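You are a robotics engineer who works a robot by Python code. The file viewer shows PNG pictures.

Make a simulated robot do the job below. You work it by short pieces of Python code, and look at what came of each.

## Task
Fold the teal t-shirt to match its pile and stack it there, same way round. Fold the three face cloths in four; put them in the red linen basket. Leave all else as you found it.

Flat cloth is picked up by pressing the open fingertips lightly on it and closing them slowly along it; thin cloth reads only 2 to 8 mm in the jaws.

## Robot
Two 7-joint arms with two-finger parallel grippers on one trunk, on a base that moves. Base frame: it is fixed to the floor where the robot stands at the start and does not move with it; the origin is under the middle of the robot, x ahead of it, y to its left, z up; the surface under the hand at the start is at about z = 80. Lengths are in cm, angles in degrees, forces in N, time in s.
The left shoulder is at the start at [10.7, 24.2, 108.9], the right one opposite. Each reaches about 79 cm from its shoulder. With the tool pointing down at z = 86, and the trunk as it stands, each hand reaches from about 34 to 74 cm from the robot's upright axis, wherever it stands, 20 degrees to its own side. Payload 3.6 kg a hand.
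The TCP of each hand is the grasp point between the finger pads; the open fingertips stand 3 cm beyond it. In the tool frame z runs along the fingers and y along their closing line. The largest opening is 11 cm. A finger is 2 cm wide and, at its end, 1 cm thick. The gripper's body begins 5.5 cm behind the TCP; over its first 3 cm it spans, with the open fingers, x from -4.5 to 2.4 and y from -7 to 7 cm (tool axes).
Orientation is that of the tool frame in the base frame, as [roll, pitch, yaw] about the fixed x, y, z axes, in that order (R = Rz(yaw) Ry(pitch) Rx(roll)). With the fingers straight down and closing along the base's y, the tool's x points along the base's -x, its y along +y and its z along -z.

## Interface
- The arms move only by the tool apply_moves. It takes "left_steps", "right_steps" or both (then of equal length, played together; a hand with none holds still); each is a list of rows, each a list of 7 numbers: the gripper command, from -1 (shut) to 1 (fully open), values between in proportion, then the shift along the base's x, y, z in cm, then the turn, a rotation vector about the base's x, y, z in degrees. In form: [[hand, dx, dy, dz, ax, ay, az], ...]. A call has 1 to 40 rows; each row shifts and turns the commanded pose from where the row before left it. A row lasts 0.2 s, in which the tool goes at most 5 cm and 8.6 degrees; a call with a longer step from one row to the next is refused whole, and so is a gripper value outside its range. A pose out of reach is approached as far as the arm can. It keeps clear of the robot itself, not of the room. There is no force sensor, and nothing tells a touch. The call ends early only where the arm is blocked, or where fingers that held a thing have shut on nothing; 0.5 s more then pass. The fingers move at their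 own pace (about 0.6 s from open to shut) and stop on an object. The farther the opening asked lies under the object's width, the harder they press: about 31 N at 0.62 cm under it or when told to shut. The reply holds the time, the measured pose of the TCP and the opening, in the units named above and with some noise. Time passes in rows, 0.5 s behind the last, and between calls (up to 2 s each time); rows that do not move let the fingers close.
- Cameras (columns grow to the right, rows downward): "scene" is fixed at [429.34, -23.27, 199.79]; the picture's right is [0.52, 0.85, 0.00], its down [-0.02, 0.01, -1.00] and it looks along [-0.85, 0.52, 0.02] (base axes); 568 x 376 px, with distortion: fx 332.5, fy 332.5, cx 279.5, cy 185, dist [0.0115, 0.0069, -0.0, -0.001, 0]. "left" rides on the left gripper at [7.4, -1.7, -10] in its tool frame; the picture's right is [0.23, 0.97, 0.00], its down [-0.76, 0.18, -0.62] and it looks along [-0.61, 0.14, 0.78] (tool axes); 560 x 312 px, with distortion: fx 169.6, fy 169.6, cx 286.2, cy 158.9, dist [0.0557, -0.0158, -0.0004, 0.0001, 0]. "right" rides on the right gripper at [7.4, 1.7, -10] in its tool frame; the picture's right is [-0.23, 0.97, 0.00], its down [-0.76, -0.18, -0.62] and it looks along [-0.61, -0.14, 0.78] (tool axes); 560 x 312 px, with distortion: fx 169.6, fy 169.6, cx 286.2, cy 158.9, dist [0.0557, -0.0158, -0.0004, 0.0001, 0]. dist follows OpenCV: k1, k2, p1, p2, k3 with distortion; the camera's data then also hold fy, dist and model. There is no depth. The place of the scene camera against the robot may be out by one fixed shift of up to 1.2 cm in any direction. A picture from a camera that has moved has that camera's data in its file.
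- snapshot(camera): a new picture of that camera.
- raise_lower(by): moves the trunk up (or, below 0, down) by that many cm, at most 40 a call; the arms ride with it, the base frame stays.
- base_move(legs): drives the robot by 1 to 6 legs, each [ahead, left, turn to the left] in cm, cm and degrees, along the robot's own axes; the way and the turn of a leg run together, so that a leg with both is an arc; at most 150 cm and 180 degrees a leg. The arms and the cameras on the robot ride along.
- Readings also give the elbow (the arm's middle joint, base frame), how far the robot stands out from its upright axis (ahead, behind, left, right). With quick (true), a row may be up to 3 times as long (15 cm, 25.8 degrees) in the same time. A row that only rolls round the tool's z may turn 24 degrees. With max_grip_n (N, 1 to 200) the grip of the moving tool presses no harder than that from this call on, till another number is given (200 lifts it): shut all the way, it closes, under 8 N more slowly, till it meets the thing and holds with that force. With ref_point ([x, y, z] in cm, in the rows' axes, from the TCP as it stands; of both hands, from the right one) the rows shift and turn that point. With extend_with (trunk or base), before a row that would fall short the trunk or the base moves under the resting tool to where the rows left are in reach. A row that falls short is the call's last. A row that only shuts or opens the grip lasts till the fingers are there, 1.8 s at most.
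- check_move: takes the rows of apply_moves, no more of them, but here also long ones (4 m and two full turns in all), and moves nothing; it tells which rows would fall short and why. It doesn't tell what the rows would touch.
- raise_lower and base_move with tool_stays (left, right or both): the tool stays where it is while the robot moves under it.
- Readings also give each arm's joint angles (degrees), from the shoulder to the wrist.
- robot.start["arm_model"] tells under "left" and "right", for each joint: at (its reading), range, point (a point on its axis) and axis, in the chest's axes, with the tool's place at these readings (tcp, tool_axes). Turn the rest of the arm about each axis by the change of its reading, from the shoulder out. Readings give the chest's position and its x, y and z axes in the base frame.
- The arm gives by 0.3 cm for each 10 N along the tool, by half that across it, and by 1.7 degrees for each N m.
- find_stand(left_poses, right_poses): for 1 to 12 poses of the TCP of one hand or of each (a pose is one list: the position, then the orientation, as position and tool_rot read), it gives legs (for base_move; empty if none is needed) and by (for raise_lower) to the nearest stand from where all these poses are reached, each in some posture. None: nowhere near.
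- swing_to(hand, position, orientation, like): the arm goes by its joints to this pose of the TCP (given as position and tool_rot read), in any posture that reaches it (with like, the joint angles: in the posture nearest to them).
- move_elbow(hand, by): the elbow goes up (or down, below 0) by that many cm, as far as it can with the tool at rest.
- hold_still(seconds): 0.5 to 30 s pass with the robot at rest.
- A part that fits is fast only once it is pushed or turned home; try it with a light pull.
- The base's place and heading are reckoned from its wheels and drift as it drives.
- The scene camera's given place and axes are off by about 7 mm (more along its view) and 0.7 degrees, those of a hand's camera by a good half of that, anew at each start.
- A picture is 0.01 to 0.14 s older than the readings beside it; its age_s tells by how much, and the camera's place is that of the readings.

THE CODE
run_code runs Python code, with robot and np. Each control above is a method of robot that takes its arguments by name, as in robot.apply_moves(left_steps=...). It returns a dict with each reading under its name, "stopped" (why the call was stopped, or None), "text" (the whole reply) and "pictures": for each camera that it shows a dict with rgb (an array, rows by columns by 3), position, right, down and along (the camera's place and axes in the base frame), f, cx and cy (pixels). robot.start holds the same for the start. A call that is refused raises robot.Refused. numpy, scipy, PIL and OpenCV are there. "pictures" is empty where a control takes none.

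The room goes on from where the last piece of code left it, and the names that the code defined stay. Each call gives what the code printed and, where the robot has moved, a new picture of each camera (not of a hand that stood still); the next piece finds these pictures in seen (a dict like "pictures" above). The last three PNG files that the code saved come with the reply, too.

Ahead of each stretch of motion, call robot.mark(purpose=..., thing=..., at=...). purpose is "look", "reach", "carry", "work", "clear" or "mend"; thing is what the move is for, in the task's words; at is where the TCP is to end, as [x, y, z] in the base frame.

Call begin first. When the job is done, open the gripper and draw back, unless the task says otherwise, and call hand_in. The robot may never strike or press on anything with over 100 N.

Request:
begin()

```text
The code runs in /workdir/runs/start0.
time_s: 0.0
left_position: [32.55, 35.06, 99.98]
left_tool_rot: [179.6, 0.2, 179.9]
left_opening: 11.02
left_joint angles: [62.4, 87.6, -22.2, 139.6, 161.7, -138.2, 106.6]
left_elbow: [14.29, 55.31, 109.3]
right_position: [45.34, -2.94, 99.32]
right_tool_rot: [-179.7, -0.1, 179.8]
right_opening: 11.02
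right_joint angles: [120.6, 18.5, -91.3, 103.6, -109.4, 110.1, -130.4]
right_elbow: [40.02, -31.31, 117.49]
trunk travel left (down, up): [-20.6, 55.7]
robot x, y, heading: [0.11, 0.13, -0.0]
stands out: [51.0, 27.0, 62.0, 36.0]
chest position: [8.83, 0.01, 109.31]
chest axes: [[0.9697, 0.0, -0.2444], [0.0, 1.0, -0.0002], [0.2444, 0.0002, 0.9697]]
at 0 s; pictures: scene, right, left
```

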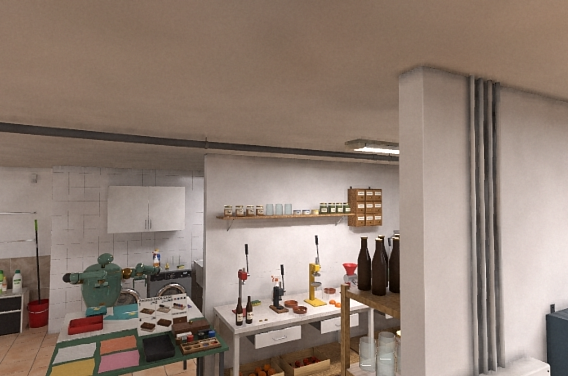

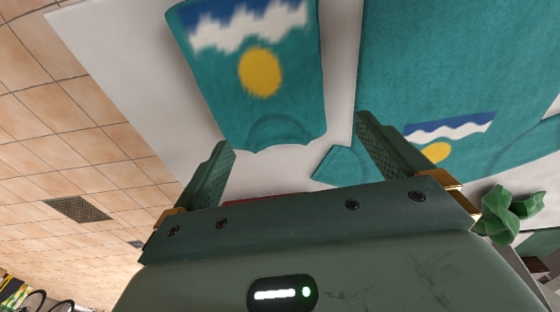

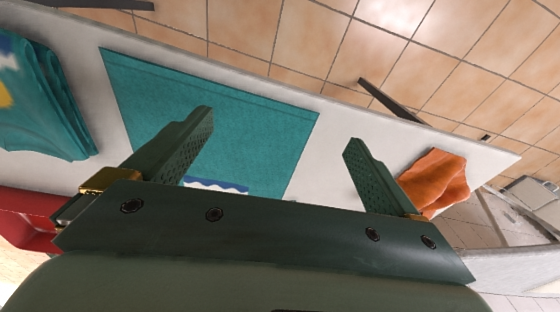

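```python
import cv2, json
from PIL import Image
print(robot.start.keys())
for k,v in robot.start.items():
    if k not in('pictures',): print(k, v)
for c,p in robot.start['pictures'].items():
    print(c,{k:v for k,v in p.items() if k!='rgb'})
P=robot.start['pictures']
im=Image.fromarray(P['scene']['rgb']).crop((30,240,250,376)).resize((1320,816),Image.LANCZOS); im.save('s.png')
Image.fromarray(P['right']['rgb']).resize((1400,780),Image.LANCZOS).save('r.png')
Image.fromarray(P['left']['rgb']).resize((1400,780),Image.LANCZOS).save('l.png')
```

```text
dict_keys(['stopped', 'text', 'time_s', 'left_position', 'left_tool_rot', 'left_opening', 'left_joint angles', 'left_elbow', 'right_position', 'right_tool_rot', 'right_opening', 'right_joint angles', 'right_elbow', 'trunk travel left (down, up)', 'robot x, y, heading', 'stands out', 'chest position', 'chest axes', 'pictures', 'arm_model'])
stopped None
text time_s: 0.0
left_position: [32.55, 35.06, 99.98]
left_tool_rot: [179.6, 0.2, 179.9]
left_opening: 11.02
left_joint angles: [62.4, 87.6, -22.2, 139.6, 161.7, -138.2, 106.6]
left_elbow: [14.29, 55.31, 109.3]
right_position: [45.34, -2.94, 99.32]
right_tool_rot: [-179.7, -0.1, 179.8]
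right_opening: 11.02
right_joint angles: [120.6, 18.5, -91.3, 103.6, -109.4, 110.1, -130.4]
right_elbow: [40.02, -31.31, 117.49]
trunk travel left (down, up): [-20.6, 55.7]
robot x, y, heading: [0.11, 0.13, -0.0]
stands out: [51.0, 27.0, 62.0, 36.0]
chest position: [8.83, 0.01, 109.31]
chest axes: [[0.9697, 0.0, -0.2444], [0.0, 1.0, -0.0002], [0.2444, 0.0002, 0.9697]]
time_s 0.0
left_position [32.55, 35.06, 99.98]
left_tool_rot [179.6, 0.2, 179.9]
left_opening 11.02
left_joint angles [62.4, 87.6, -22.2, 139.6, 161.7, -138.2, 106.6]
left_elbow [14.29, 55.31, 109.3]
right_position [45.34, -2.94, 99.32]
right_tool_rot [-179.7, -0.1, 179.8]
right_opening 11.02
right_joint angles [120.6, 18.5, -91.3, 103.6, -109.4, 110.1, -130.4]
right_elbow [40.02, -31.31, 117.49]
trunk travel left (down, up) [-20.6, 55.7]
robot x, y, heading [0.11, 0.13, -0.0]
stands out [51.0, 27.0, 62.0, 36.0]
chest position [8.83, 0.01, 109.31]
chest axes [[0.9697, 0.0, -0.2444], [0.0, 1.0, -0.0002], [0.2444, 0.0002, 0.9697]]
arm_model {'left': {'at': [62.41, 87.63, -22.17, 139.65, 161.74, -138.23, 106.58], 'range': [[-66.0, 170.0], [-23.0, 147.0], [-147.0, 147.0], [2.0, 144.0], [-164.0, 164.0], [-164.0, 164.0], [-172.0, 172.0]], 'point': [[1.93, 17.35, 0.02], [1.93, 24.15, 0.02], [2.28, 33.51, -0.16], [5.3, 55.28, 1.31], [11.36, 50.02, 6.71], [20.48, 34.91, 15.19], [21.85, 34.95, 9.86]], 'axis': [[0.0, -1.0, -0.0002], [0.4626, -0.0001, 0.8866], [-0.0366, -0.9992, 0.019], [0.6457, -0.0381, -0.7626], [-0.466, 0.7716, -0.4331], [-0.9282, 0.2449, 0.2801], [-0.2483, -0.0068, 0.9687]], 'slides': [False, False, False, False, False, False, False], 'tcp': [25.2, 35.04, -3.22], 'tool_axes': [[-0.9687, 0.0015, -0.2483], [-0.0002, 1.0, 0.007], [0.2483, 0.0068, -0.9687]]}, 'right': {'at': [120.62, 18.5, -91.28, 103.62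, -109.41, 110.14, -130.45], 'range': [[-66.0, 170.0], [-23.0, 147.0], [-147.0, 147.0], [2.0, 144.0], [-164.0, 164.0], [-164.0, 164.0], [-172.0, 172.0]], 'point': [[1.93, -17.39, 0.01], [1.93, -24.19, 0.01], [9.57, -27.16, 4.54], [28.22, -31.33, 15.51], [31.5, -22.39, 17.21], [33.15, -2.89, 17.69], [34.48, -2.91, 12.36]], 'axis': [[0.0, -1.0, -0.0002], [0.5098, 0.0002, -0.8603], [0.8159, -0.3174, 0.4834], [-0.5036, 0.0209, 0.8637], [0.0841, 0.9961, 0.0249], [-0.5153, 0.5617, -0.6472], [0.2429, -0.0043, -0.97]], 'slides': [False, False, False, False, False, False, False], 'tcp': [37.76, -2.97, -0.74], 'tool_axes': [[-0.97, 0.0033, -0.243], [0.0042, 1.0, -0.0034], [0.2429, -0.0043, -0.97]]}}
scene {'position': array([429.34, -23.27, 199.79]), 'right': array([0.5238, 0.8519, 0.    ]), 'down': array([-0.0202,  0.0124, -0.9997]), 'along': array([-0.8516,  0.5236,  0.0237]), 'f': 332.5, 'cx': 279.5, 'cy': 185.0, 'fy': 332.5, 'dist': array([ 0.0115,  0.0069, -0.    , -0.001 ,  0.    ]), 'model': 'radial', 'age_s': 0.037}
right {'position': array([ 37.96,  -1.19, 109.28]), 'right': array([ 0.2305,  0.9731, -0.004 ]), 'down': array([ 0.7617, -0.1779,  0.6231]), 'along': array([ 0.6055, -0.1466, -0.7821]), 'f': 169.6, 'cx': 286.2, 'cy': 158.9, 'fy': 169.6, 'dist': array([ 0.0557, -0.0158, -0.0004,  0.0001,  0.    ]), 'model': 'radial', 'age_s': 0.042}
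left {'position': array([ 25.07,  33.38, 109.96]), 'right': array([-0.2256,  0.9742,  0.0063]), 'down': array([0.7593, 0.1719, 0.6277]), 'along': array([ 0.6104,  0.1464, -0.7784]), 'f': 169.6, 'cx': 286.2, 'cy': 158.9, 'fy': 169.6, 'dist': array([ 0.0557, -0.0158, -0.0004,  0.0001,  0.    ]), 'model': 'radial', 'age_s': 0.028}
at 0 s; pictures: s.png, r.png, l.png
```

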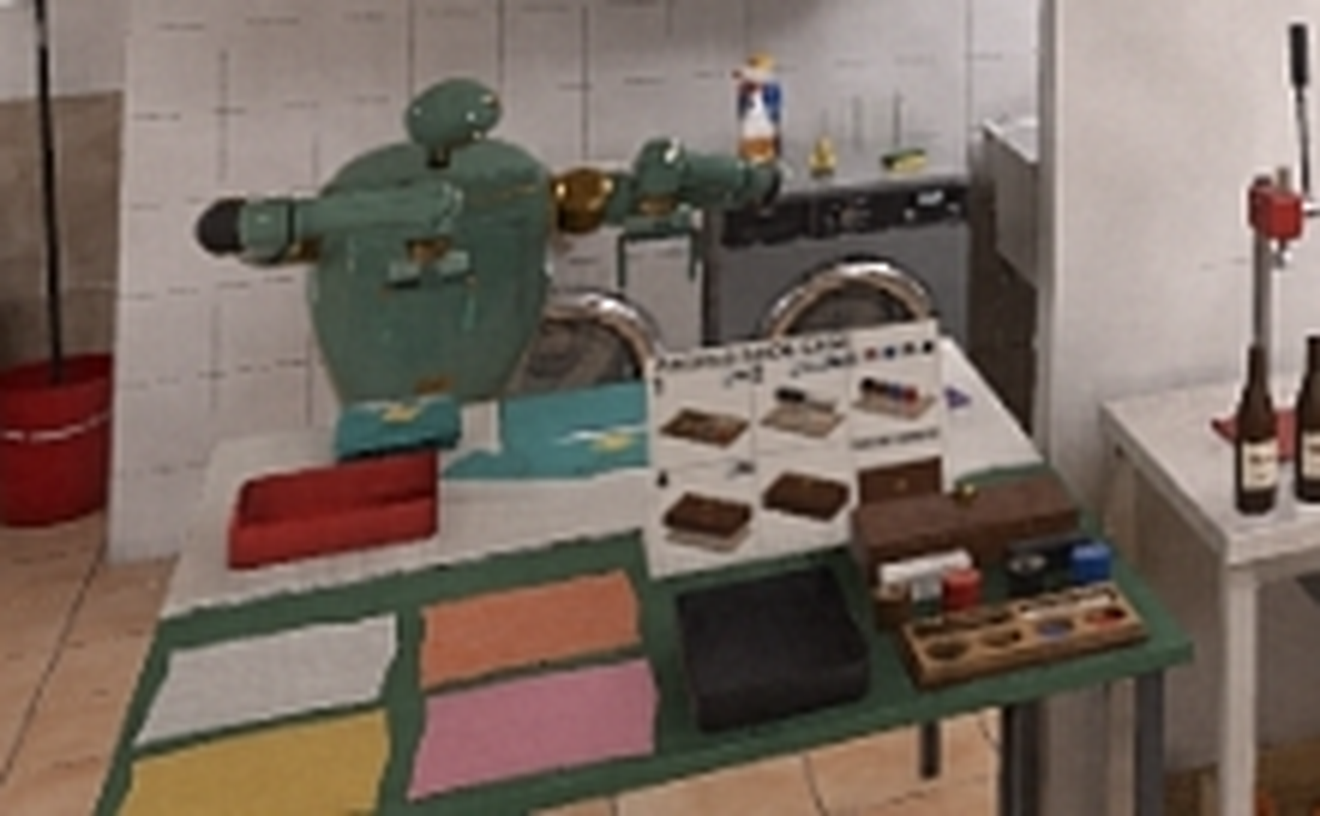

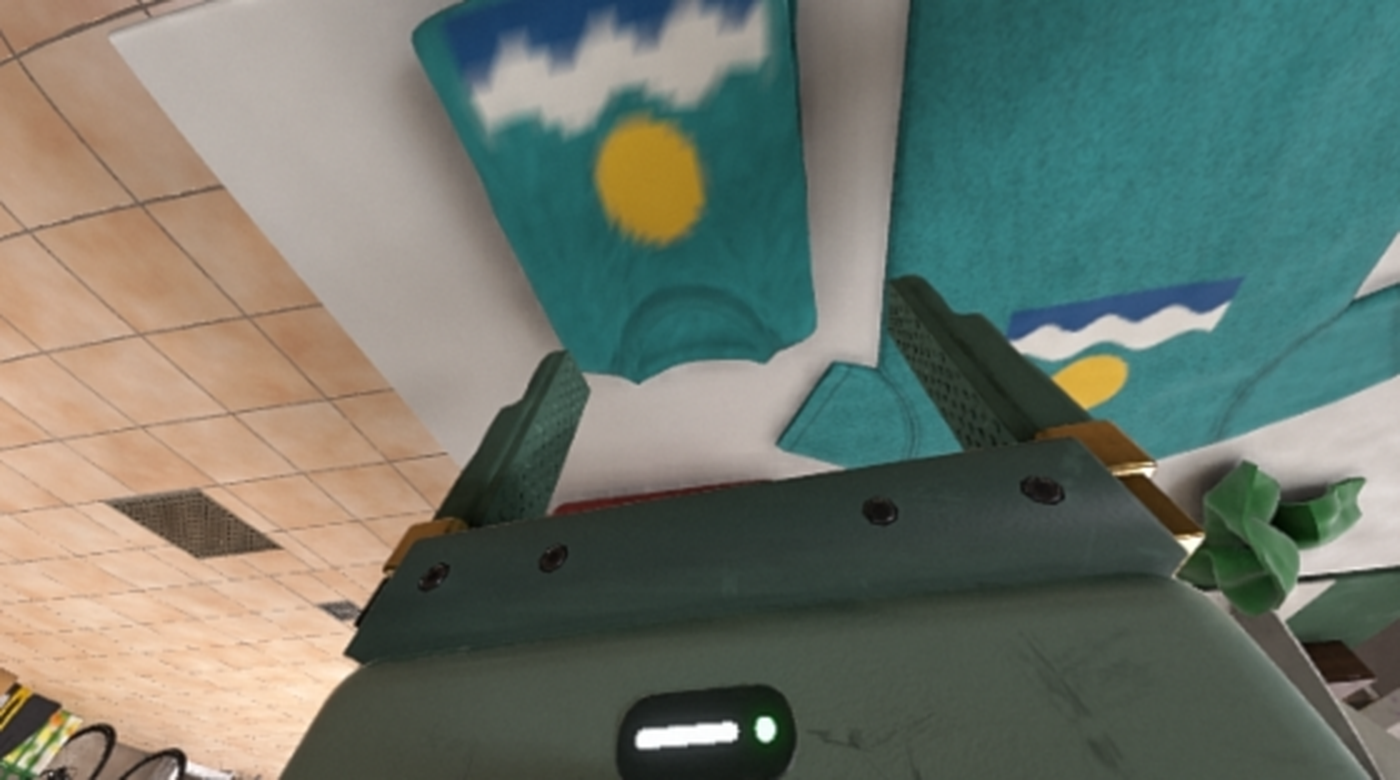

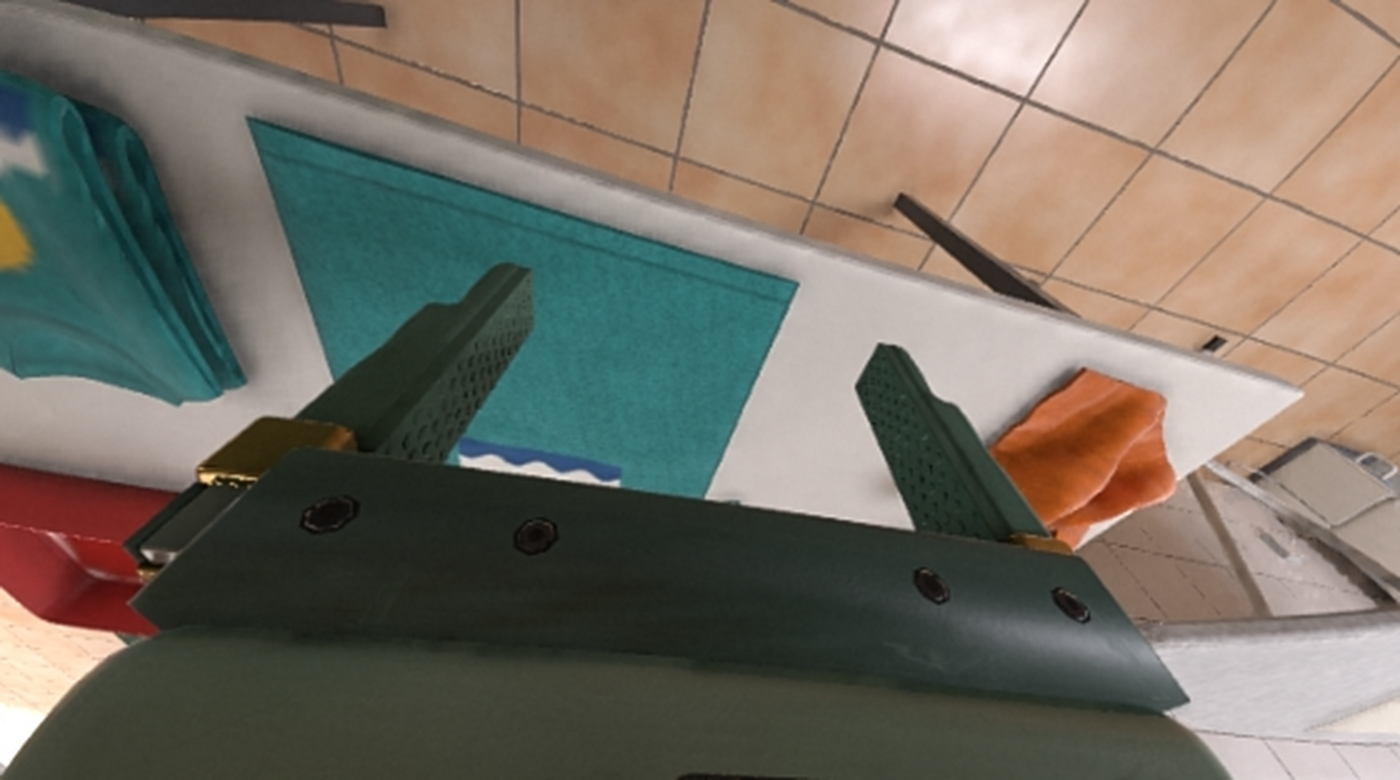

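```python
from scipy.spatial.transform import Rotation as Rot
from PIL import ImageDraw
def camR(p): return np.array([p['right'],p['down'],p['along']],float)
def proj(p,X):
    X=np.asarray(X,float); c=(X-np.asarray(p['position']))@camR(p).T
    z=c[...,2]; x=c[...,0]/z; y=c[...,1]/z
    k1,k2,p1,p2,k3=p['dist']; r2=x*x+y*y
    rad=1+k1*r2+k2*r2**2+k3*r2**3
    xd=x*rad+2*p1*x*y+p2*(r2+2*x*x); yd=y*rad+p1*(r2+2*y*y)+2*p2*x*y
    u=p['f']*xd+p['cx']; v=p['fy']*yd+p['cy']
    bad=(z<=0)|(r2>4.2)
    return np.where(bad,-1e4,u),np.where(bad,-1e4,v)
def ray(p,u,v):
    K=np.array([[p['f'],0,p['cx']],[0,p['fy'],p['cy']],[0,0,1]])
    n=cv2.undistortPointsIter(np.array([[[u,v]]],float),K,np.array(p['dist'],float),None,None,(3,100,1e-9))[0,0]
    d=np.array([n[0],n[1],1])@camR(p); return d/np.linalg.norm(d)
def hit(p,u,v,z=80):
    d=ray(p,u,v); o=np.asarray(p['position']); return o+d*(z-o[2])/d[2]
def tri(obs):
    A=np.zeros((3,3));b=np.zeros(3)
    for p,u,v in obs:
        d=ray(p,u,v);M=np.eye(3)-np.outer(d,d);A+=M;b+=M@np.asarray(p['position'])
    X=np.linalg.solve(A,b)
    return X,[round(float(np.linalg.norm(np.cross(X-np.asarray(p['position']),ray(p,u,v)))),2) for p,u,v in obs]
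def ortho(p,xr=(10,110),yr=(-50,110),z=80,s=8,grid=10,name=None):
    xs=np.arange(xr[1],xr[0],-1/s); ys=np.arange(yr[1],yr[0],-1/s)
    Y,X=np.meshgrid(ys,xs); u,v=proj(p,np.stack([X,Y,np.full_like(X,z)],-1))
    im=cv2.remap(np.ascontiguousarray(p['rgb']),u.astype(np.float32),v.astype(np.float32),cv2.INTER_CUBIC)
    I=Image.fromarray(im); d=ImageDraw.Draw(I,'RGBA')
    if grid:
        for x in range(int(np.ceil(xr[0]/grid)*grid),int(xr[1])+1,grid):
            d.line([(0,(xr[1]-x)*s),(I.width,(xr[1]-x)*s)],fill=(255,255,0,90)); d.text((2,(xr[1]-x)*s-11),f'x{x}',fill=(255,0,255,255))
        for y in range(int(np.ceil(yr[0]/grid)*grid),int(yr[1])+1,grid):
            d.line([((yr[1]-y)*s,0),((yr[1]-y)*s,I.height)],fill=(255,255,0,90)); d.text(((yr[1]-y)*s+2,2),f'y{y}',fill=(255,0,255,255))
    if name: I.save(name)
    return I
P0=P
ortho(P['right'],name='r.png');ortho(P['left'],name='l.png');ortho(P['scene'],xr=(0,220),yr=(-70,150),s=5,name='s.png')
```

```text
at 0 s; pictures: r.png, l.png, s.png
```

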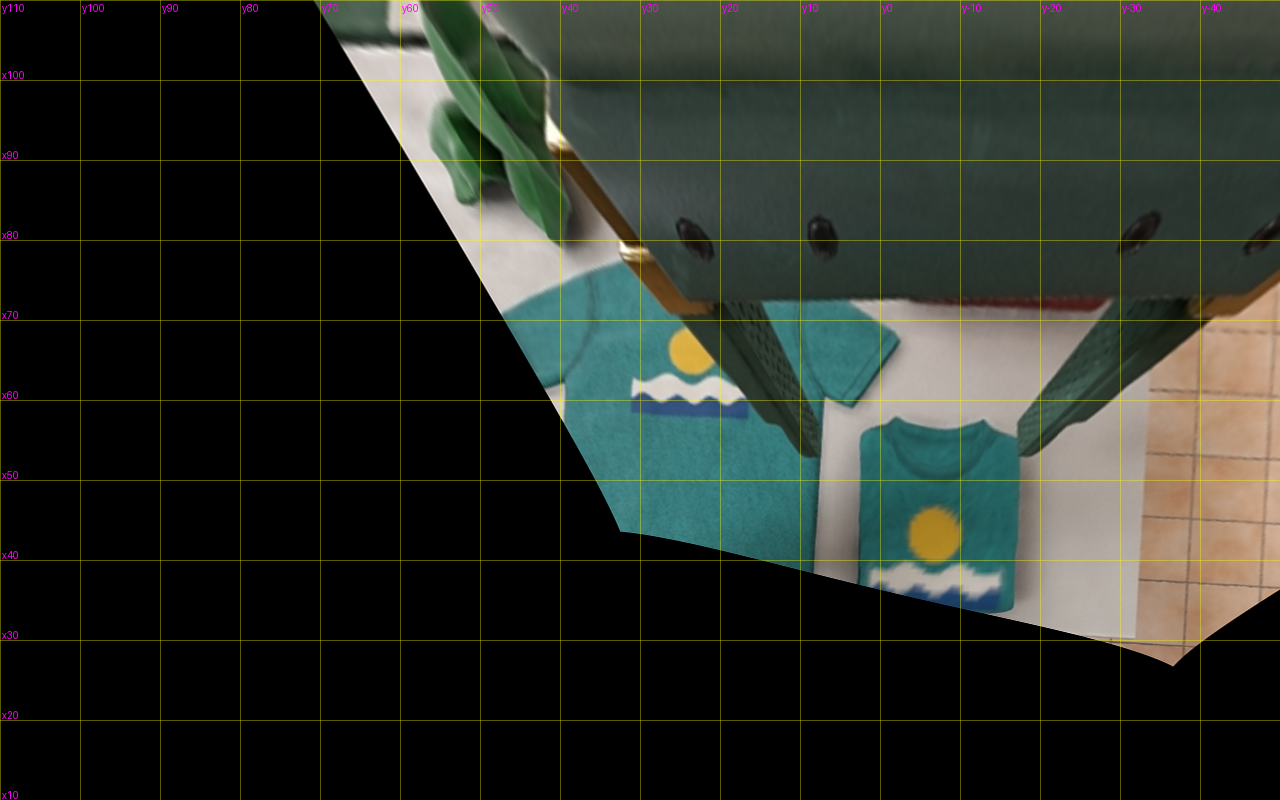

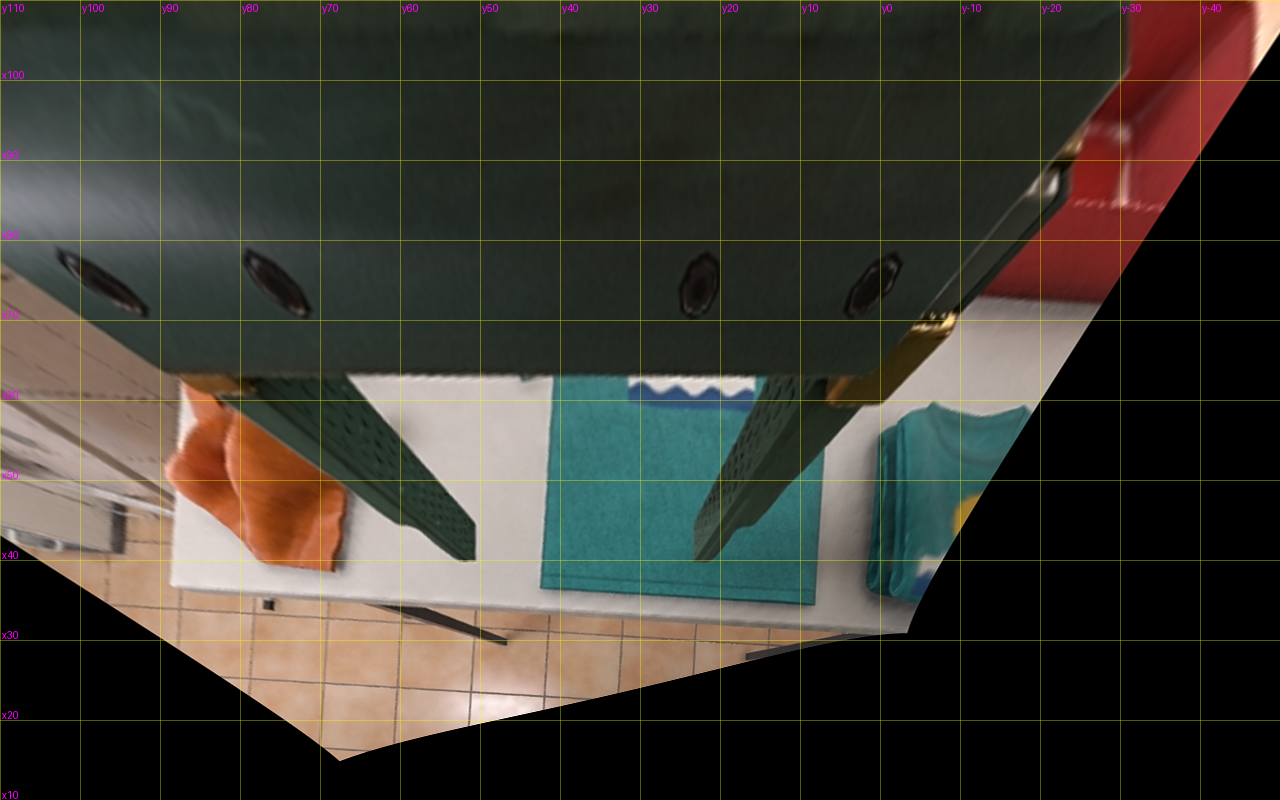

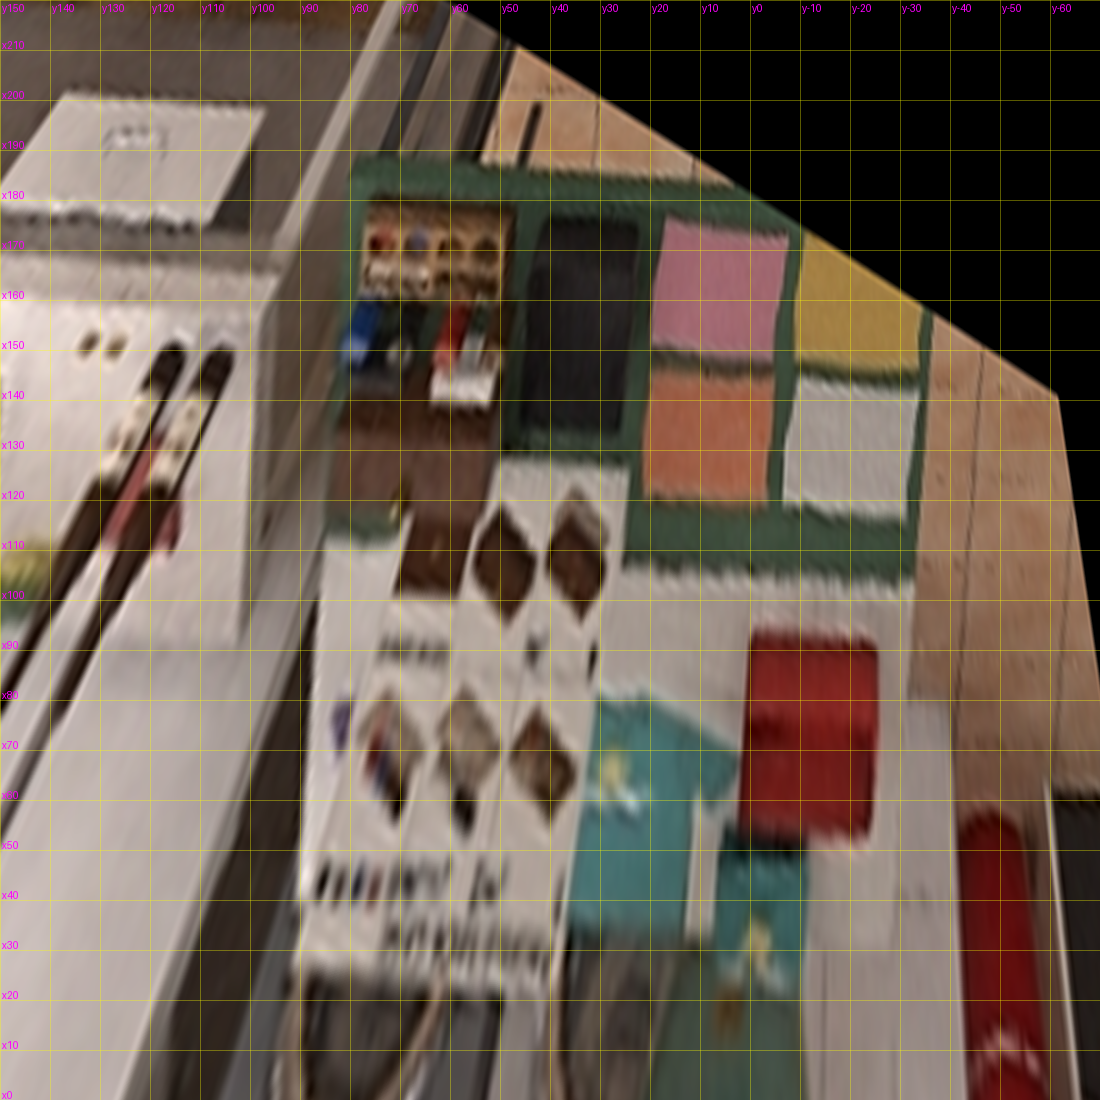

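```python
S={'r':robot.start}
def Rof(rpy): return Rot.from_euler('xyz',rpy,degrees=True)
def upd(r):
    S['r']=r
    if r.get('stopped'): print('STOPPED',r['stopped'])
    return r
def pose(h):
    r=S['r']; return np.array(r[h+'_position'],float),Rof(r[h+'_tool_rot'])
def down(yaw=0,pitch=0,roll=0):
    # tool down; yaw about base z; pitch>0 tips the fingers toward hand-forward
    return Rot.from_euler('z',yaw,degrees=True)*Rot.from_euler('y',-pitch,degrees=True)*Rot.from_euler('x',roll,degrees=True)*Rof([180,0,180])
def seg(p0,R0,p1,R1,g,n):
    d=(np.asarray(p1,float)-p0)/n; rv=(R1*R0.inv()).as_rotvec(degrees=True)/n
    return [[g,*d,*rv] for _ in range(n)]
def nrows(p0,R0,p1,R1,v=4.5,w=8):
    return int(max(1,np.ceil(np.linalg.norm(np.asarray(p1)-p0)/v),np.ceil(np.degrees((R1*R0.inv()).magnitude())/w)))
pl,Rl=pose('left');pr,Rr=pose('right')
L=seg(pl,Rl,[48,48,120],down(0,22),1,7); R_=seg(pr,Rr,[45,8,118],down(0,0),1,7)
print(robot.check_move(left_steps=L,right_steps=R_)['text'])
```

```text
every row is in reach
at 0 s; pictures: scene
```

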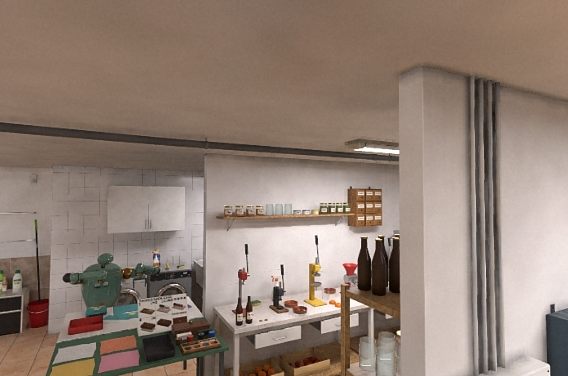

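```python
robot.mark(purpose='look',thing='teal t-shirt, face cloths and red linen basket',at=[48,48,120])
r=upd(robot.apply_moves(left_steps=L,right_steps=R_)); print(r['text'])
P1={c:robot.snapshot(camera=c)['pictures'][c] for c in('left','right')}
Image.fromarray(P1['left']['rgb']).rotate(180).resize((1400,780),Image.LANCZOS).save('l.png')
ortho(P1['left'],xr=(20,190),yr=(-50,110),s=6,name='lo.png');ortho(P1['right'],xr=(25,110),yr=(-40,95),s=10,name='r.png')
```

```text
time_s: 3.3
left_position: [47.93, 48.03, 120.01]
left_tool_rot: [-179.9, 21.9, -179.9]
left_opening: 11.02
left_joint angles: [144.6, 70.7, -85.9, 85.8, 153.9, -146.6, 75.3]
left_elbow: [20.5, 52.72, 117.61]
right_position: [44.91, 7.97, 118.09]
right_tool_rot: [179.9, 0.2, -179.8]
right_opening: 11.02
right_joint angles: [144.0, -6.7, -90.5, 61.1, -99.4, 130.2, -155.0]
right_elbow: [34.21, -17.71, 128.57]
left joints allow a turn about the tool's z of: [260.0, -110.0]
right joints allow a turn about the tool's z of: [340.0, -10.0]
trunk travel left (down, up): [-20.6, 55.7]
robot x, y, heading: [0.11, 0.13, -0.0]
stands out: [50.0, 27.0, 59.0, 30.0]
chest position: [8.79, 0.04, 109.39]
chest axes: [[0.9699, -0.0001, -0.2434], [0.0, 1.0, -0.0003], [0.2434, 0.0003, 0.9699]]
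at 3 s; pictures: scene, right, left, l.png, lo.png, r.png
```

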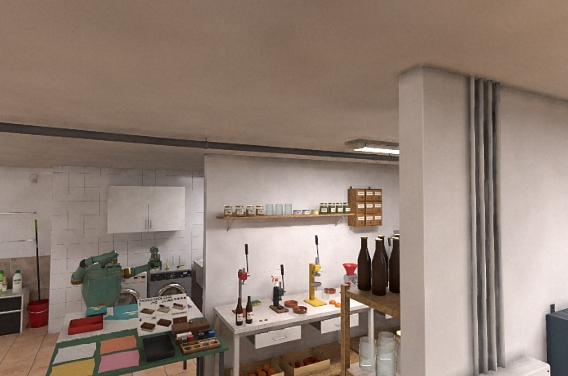

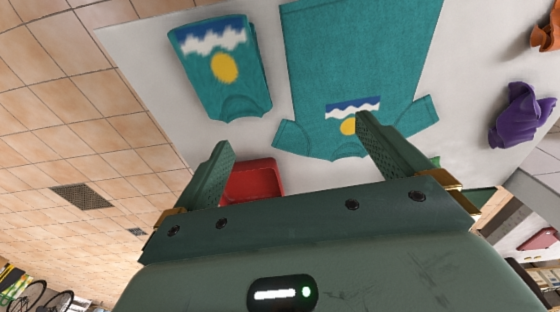

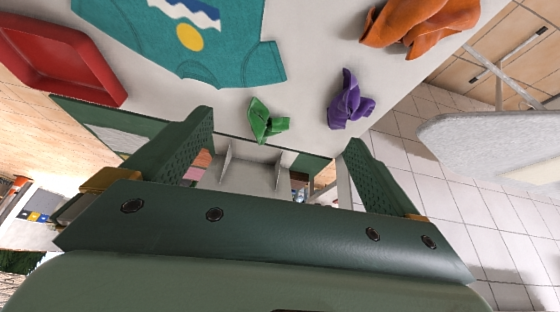

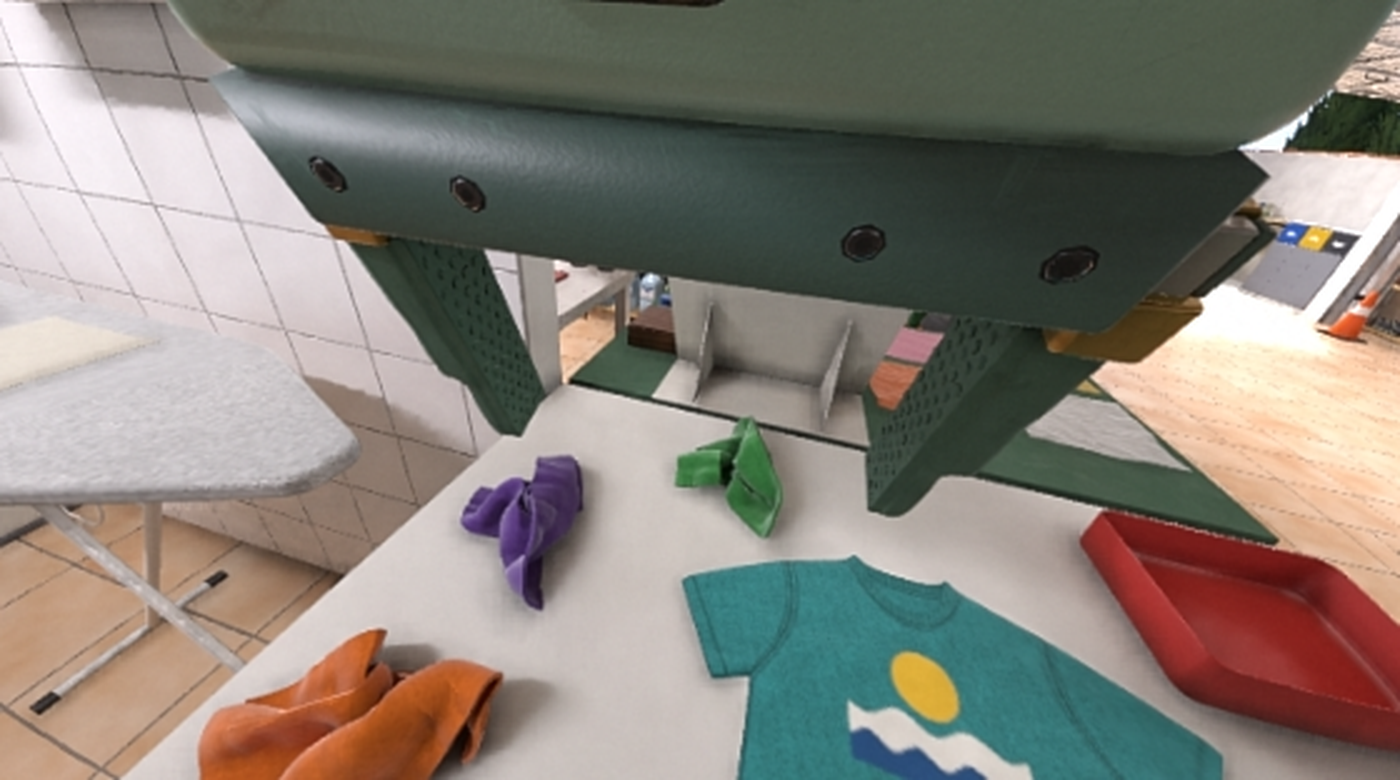

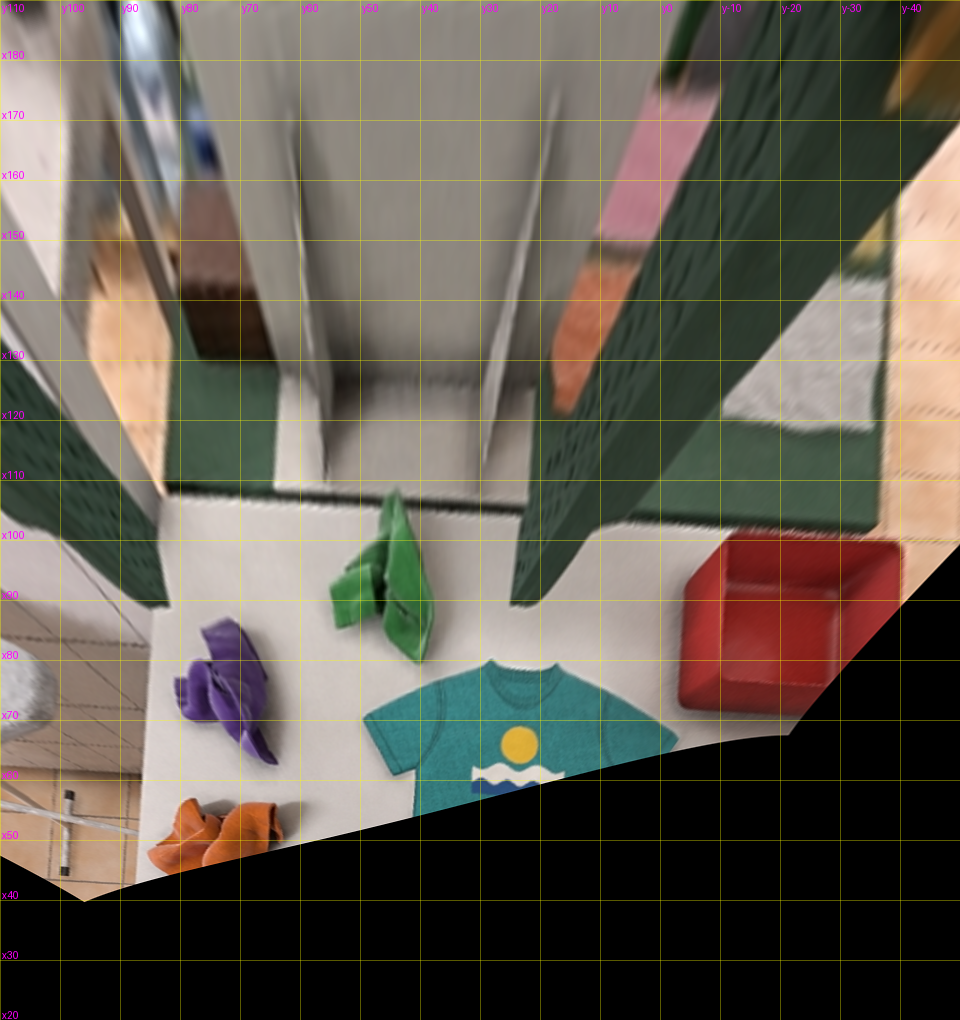

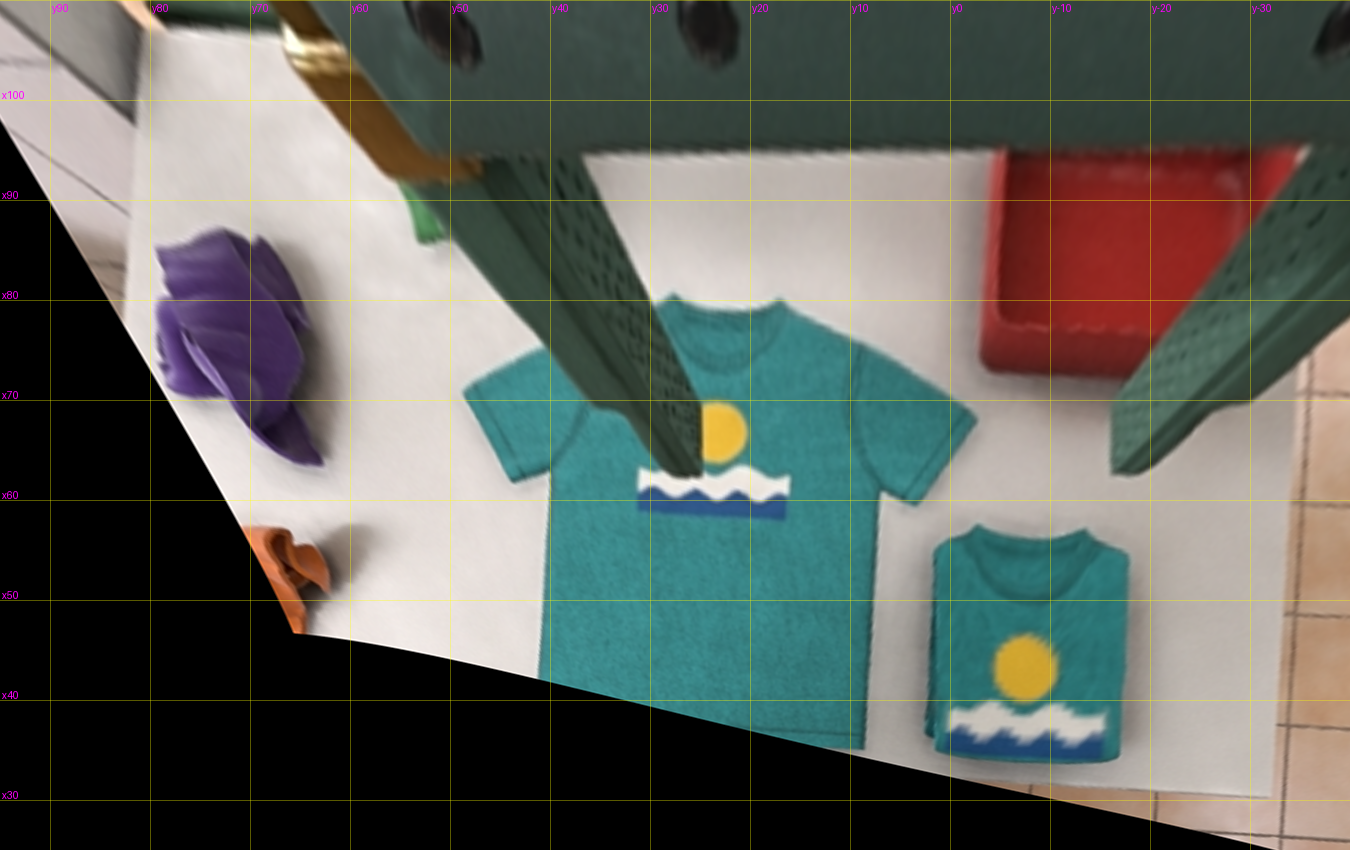

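```python
def crop(p,box,k=6,name='c.png',step=10,pts=None):
    u0,v0,u1,v1=box
    M=np.array([[k,0,-u0*k],[0,k,-v0*k]],float)
    im=cv2.warpAffine(np.ascontiguousarray(p['rgb']),M,((u1-u0)*k,(v1-v0)*k),flags=cv2.INTER_CUBIC)
    I=Image.fromarray(im); d=ImageDraw.Draw(I,'RGBA')
    for u in range(int(np.ceil(u0/step)*step),u1,step):
        d.line([((u-u0)*k,0),((u-u0)*k,I.height)],fill=(255,255,0,50)); d.text(((u-u0)*k+2,2),str(u),fill=(255,0,255,255))
    for v in range(int(np.ceil(v0/step)*step),v1,step):
        d.line([(0,(v-v0)*k),(I.width,(v-v0)*k)],fill=(255,255,0,50)); d.text((2,(v-v0)*k+2),str(v),fill=(255,0,255,255))
    if pts is not None:
        for X in pts:
            u,v=proj(p,X); d.ellipse([(u-u0)*k-3,(v-v0)*k-3,(u-u0)*k+3,(v-v0)*k+3],outline=(255,0,0,255))
    if name: I.save(name)
    return I
def blob(p,box,test):
    a=p['rgb'].astype(int); m=test(a[...,0],a[...,1],a[...,2]); mm=np.zeros_like(m); mm[box[1]:box[3],box[0]:box[2]]=1
    v,u=np.nonzero(m&mm); return u.mean(),v.mean(),len(u)
yel=lambda r,g,b:(r>b+60)&(g>b+40)
a=blob(P0['right'],(230,35,295,110),yel);b=blob(P1['right'],(200,45,250,95),yel);print(a,b)
print('pile sun',tri([(P0['right'],*a[:2]),(P1['right'],*b[:2])]))
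crop(P1['right'],(150,0,460,175),k=5,name='a.png');crop(P0['right'],(150,0,540,200),k=4,name='b.png');crop(P0['left'],(0,10,200,200),k=6,name='c.png')
```

```text
(np.float64(259.5997375328084), np.float64(71.72834645669292), 1524) (np.float64(223.98591549295776), np.float64(67.26584507042253), 568)
pile sun (array([42.40877732, -6.06903964, 83.70214494]), [0.16, 0.16])
at 3 s; pictures: a.png, b.png, c.png
```

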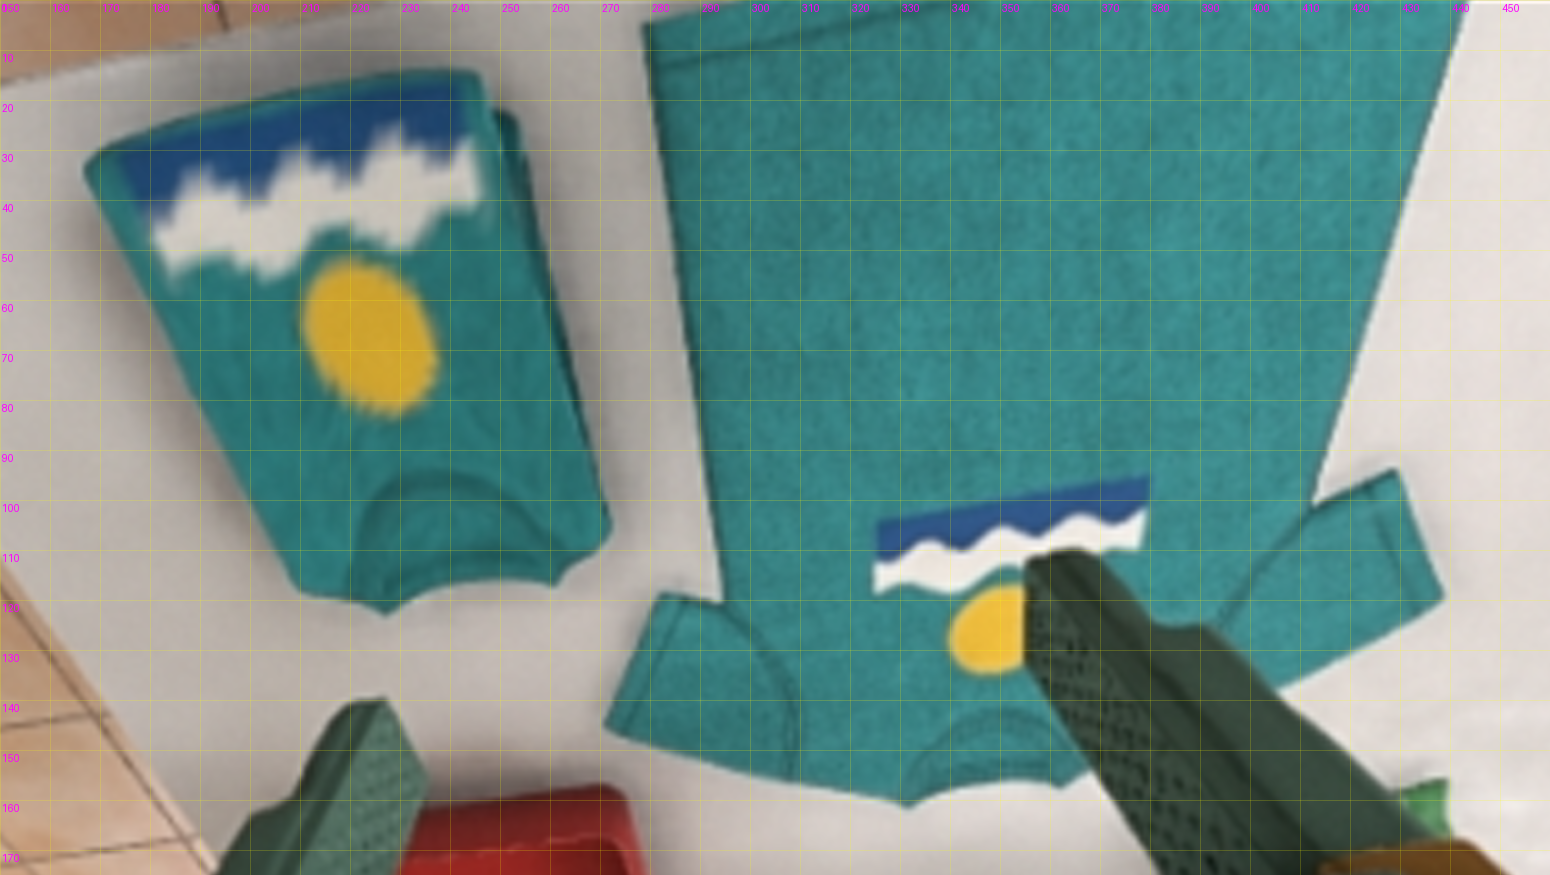

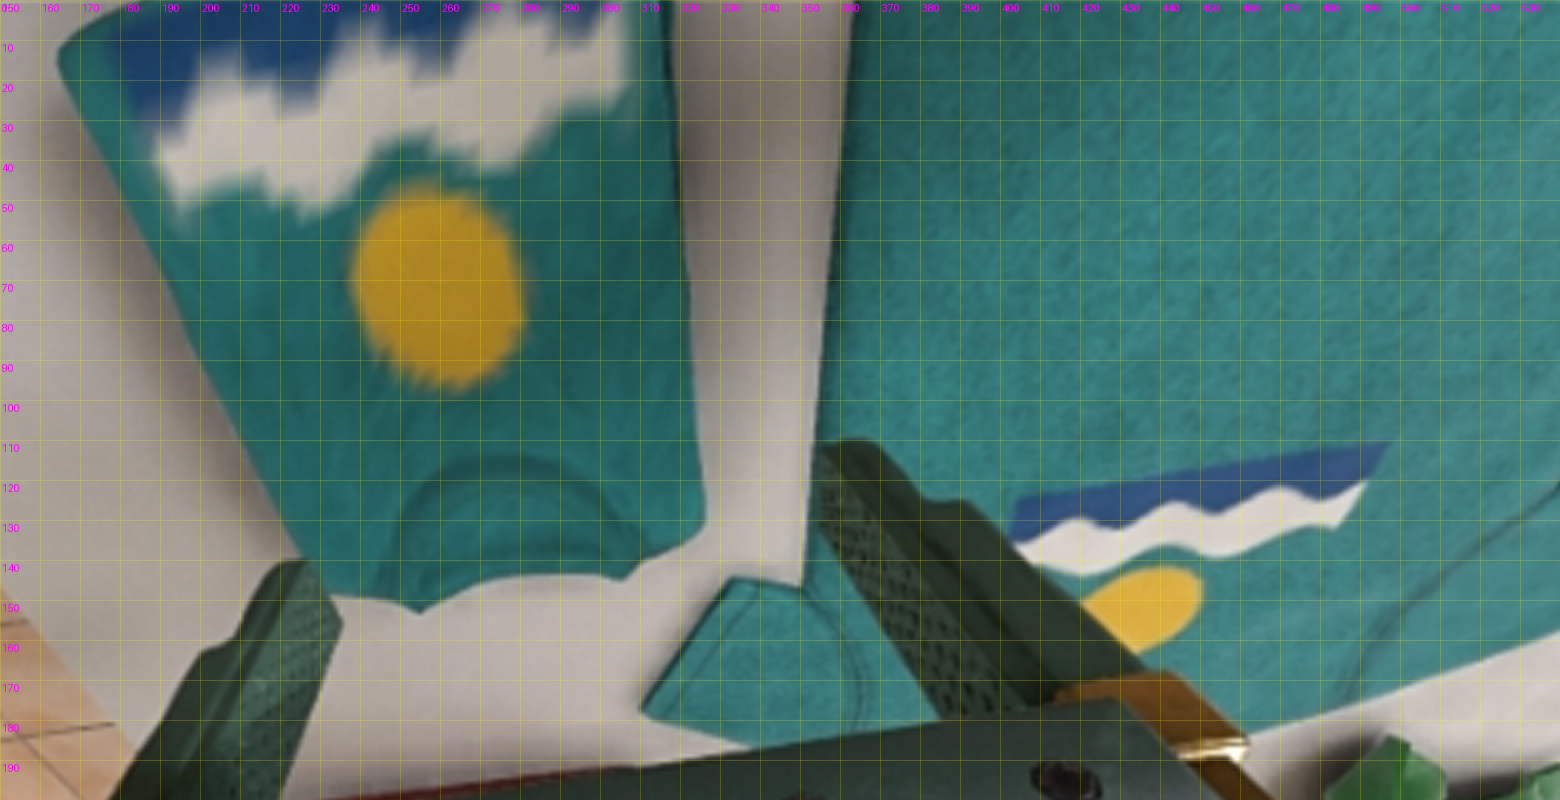

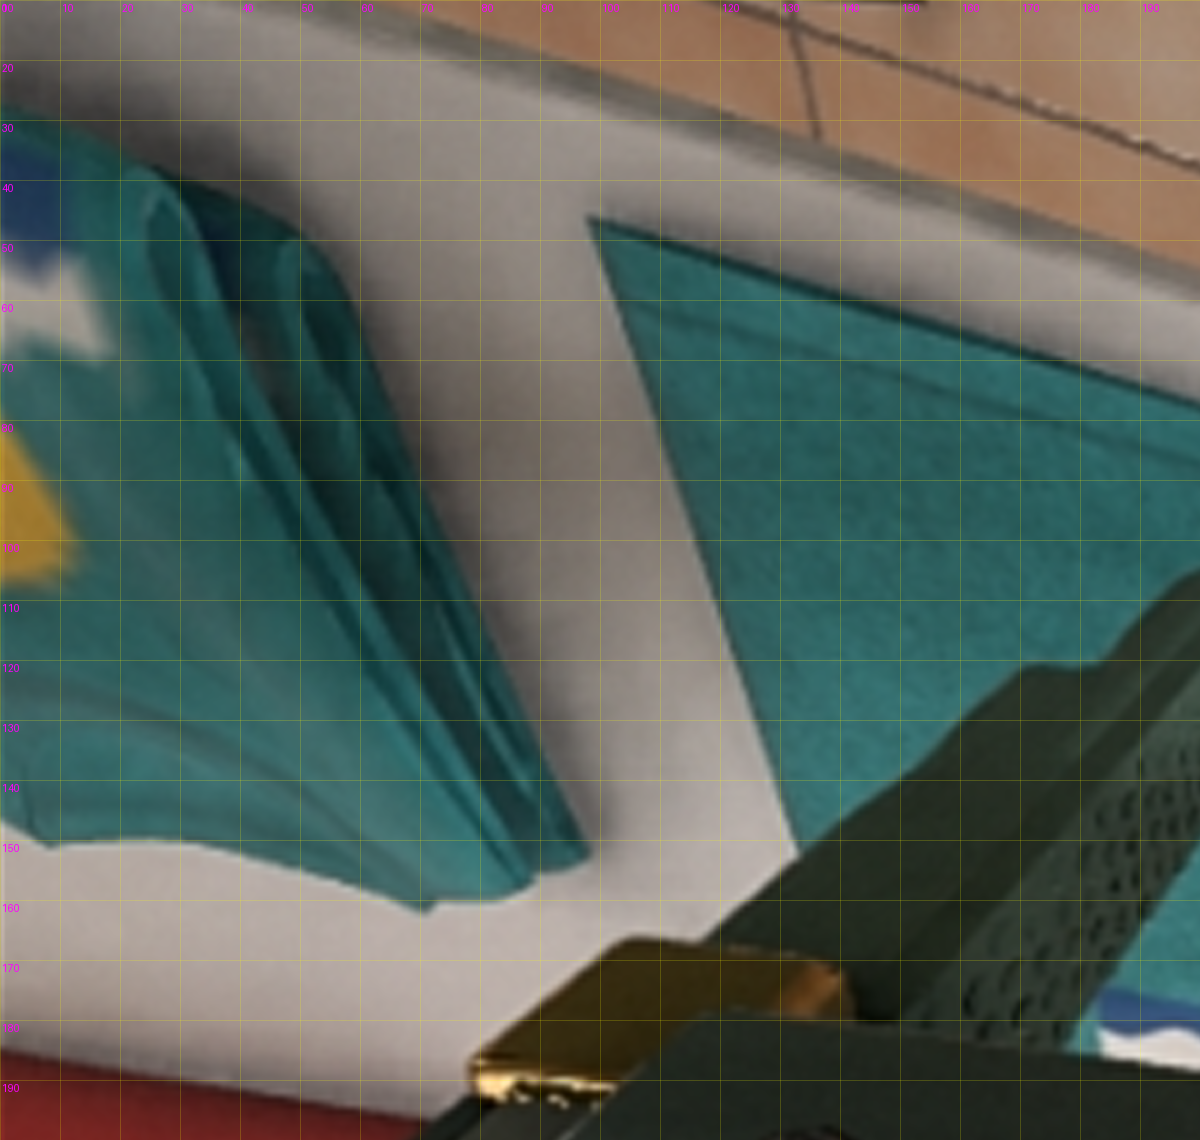

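```python
R0,R1,L0,L1=P0['right'],P1['right'],P0['left'],P1['left']
np.set_printoptions(precision=2,suppress=True)
print('hemR',tri([(R1,278.3,4.8),(L0,97.7,45.7)]))
print('armpitR',tri([(R1,294.5,120.5),(R0,350.5,146.5)]))
print('sleeveR low',tri([(R1,282,118.3),(R0,333,144)]))
print('sleeveR tip',tri([(R1,270.7,145),(R0,309.5,177.5)]))
print('blue R',tri([(R1,325.5,104.2),(R0,404,124.3),(L0,183.3,174.8)]))
print('blue L',tri([(R1,380,95),(R0,497,110.5)]))
print('pile neckR',tri([(R1,227,122.7),(R0,255,153),(L0,8,151.3)]))
print('pile neckL',tri([(R1,261,117.2),(R0,305.5,145),(L0,71,162)]))
print('pile shL',tri([(R1,272.3,106),(R0,326.3,130),(L0,89,157)]))
print('pile botR',tri([(R1,166.7,33.5),(R0,164,15)]))
print('pile botL',tri([(R1,245.5,14.5),(L0,24,37.5)]))
print('pile shR',hit(R1,209.5,118,82))
for z in (80,80.5):
  print(z,'hemL',hit(L0,319.3,112.7,z),'hemR',hit(L0,97.7,45.7,z),hit(R1,278.3,4.8,z))
  for n,uv in dict(armL=(412.5,101),slL=(429.3,93.5),tipL=(439,119.5),neckR=(331.7,161.3),neckL=(362,157.5),armR=(294.5,120.5),tipR=(270.7,145)).items(): print(n,hit(R1,*uv,z))
crop(L1,(170,0,520,160),k=4,name='a.png')
ortho(R1,xr=(28,62),yr=(-22,8),z=83.5,s=25,grid=5,name='b.png')
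```

```text
hemR (array([34.69,  8.47, 80.11]), [0.42, 0.42])
armpitR (array([60.98,  7.05, 79.57]), [0.18, 0.18])
sleeveR low (array([59.28,  3.5 , 79.85]), [0.18, 0.18])
sleeveR tip (array([68.19, -2.68, 79.45]), [0.16, 0.16])
blue R (array([57.73, 16.44, 80.51]), [0.09, 0.4, 0.32])
blue L (array([58.91, 31.4 , 79.74]), [0.18, 0.18])
pile neckR (array([ 55.26, -11.54,  83.7 ]), [0.26, 0.22, 0.13])
pile neckL (array([55.92, -1.88, 83.36]), [0.27, 0.21, 0.12])
pile shL (array([53.56,  2.1 , 83.52]), [0.21, 0.19, 0.08])
pile botR (array([ 34.56, -14.43,  84.11]), [0.04, 0.04])
pile botL (array([34.79,  1.84, 82.82]), [0.36, 0.36])
pile shR [ 53.78 -16.67  82.  ]
80 hemL [36.49 42.52 80.  ] hemR [34.35  8.19 80.  ] [35.07  8.64 80.  ]
armL [62.88 40.09 80.  ]
slL [61.74 43.92 80.  ]
tipL [70.74 48.84 80.  ]
neckR [79.94 17.07 80.  ]
neckL [80.59 27.64 80.  ]
armR [60.94  6.96 80.  ]
tipR [67.96 -2.68 80.  ]
80.5 hemL [36.3  42.36 80.5 ] hemR [34.19  8.61 80.5 ] [35.09  8.65 80.5 ]
armL [62.61 39.77 80.5 ]
slL [61.49 43.56 80.5 ]
tipL [70.39 48.43 80.5 ]
neckR [79.5  16.99 80.5 ]
neckL [80.15 27.45 80.5 ]
armR [60.69  6.99 80.5 ]
tipR [67.64 -2.55 80.5 ]
at 3 s; pictures: a.png, b.png
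```

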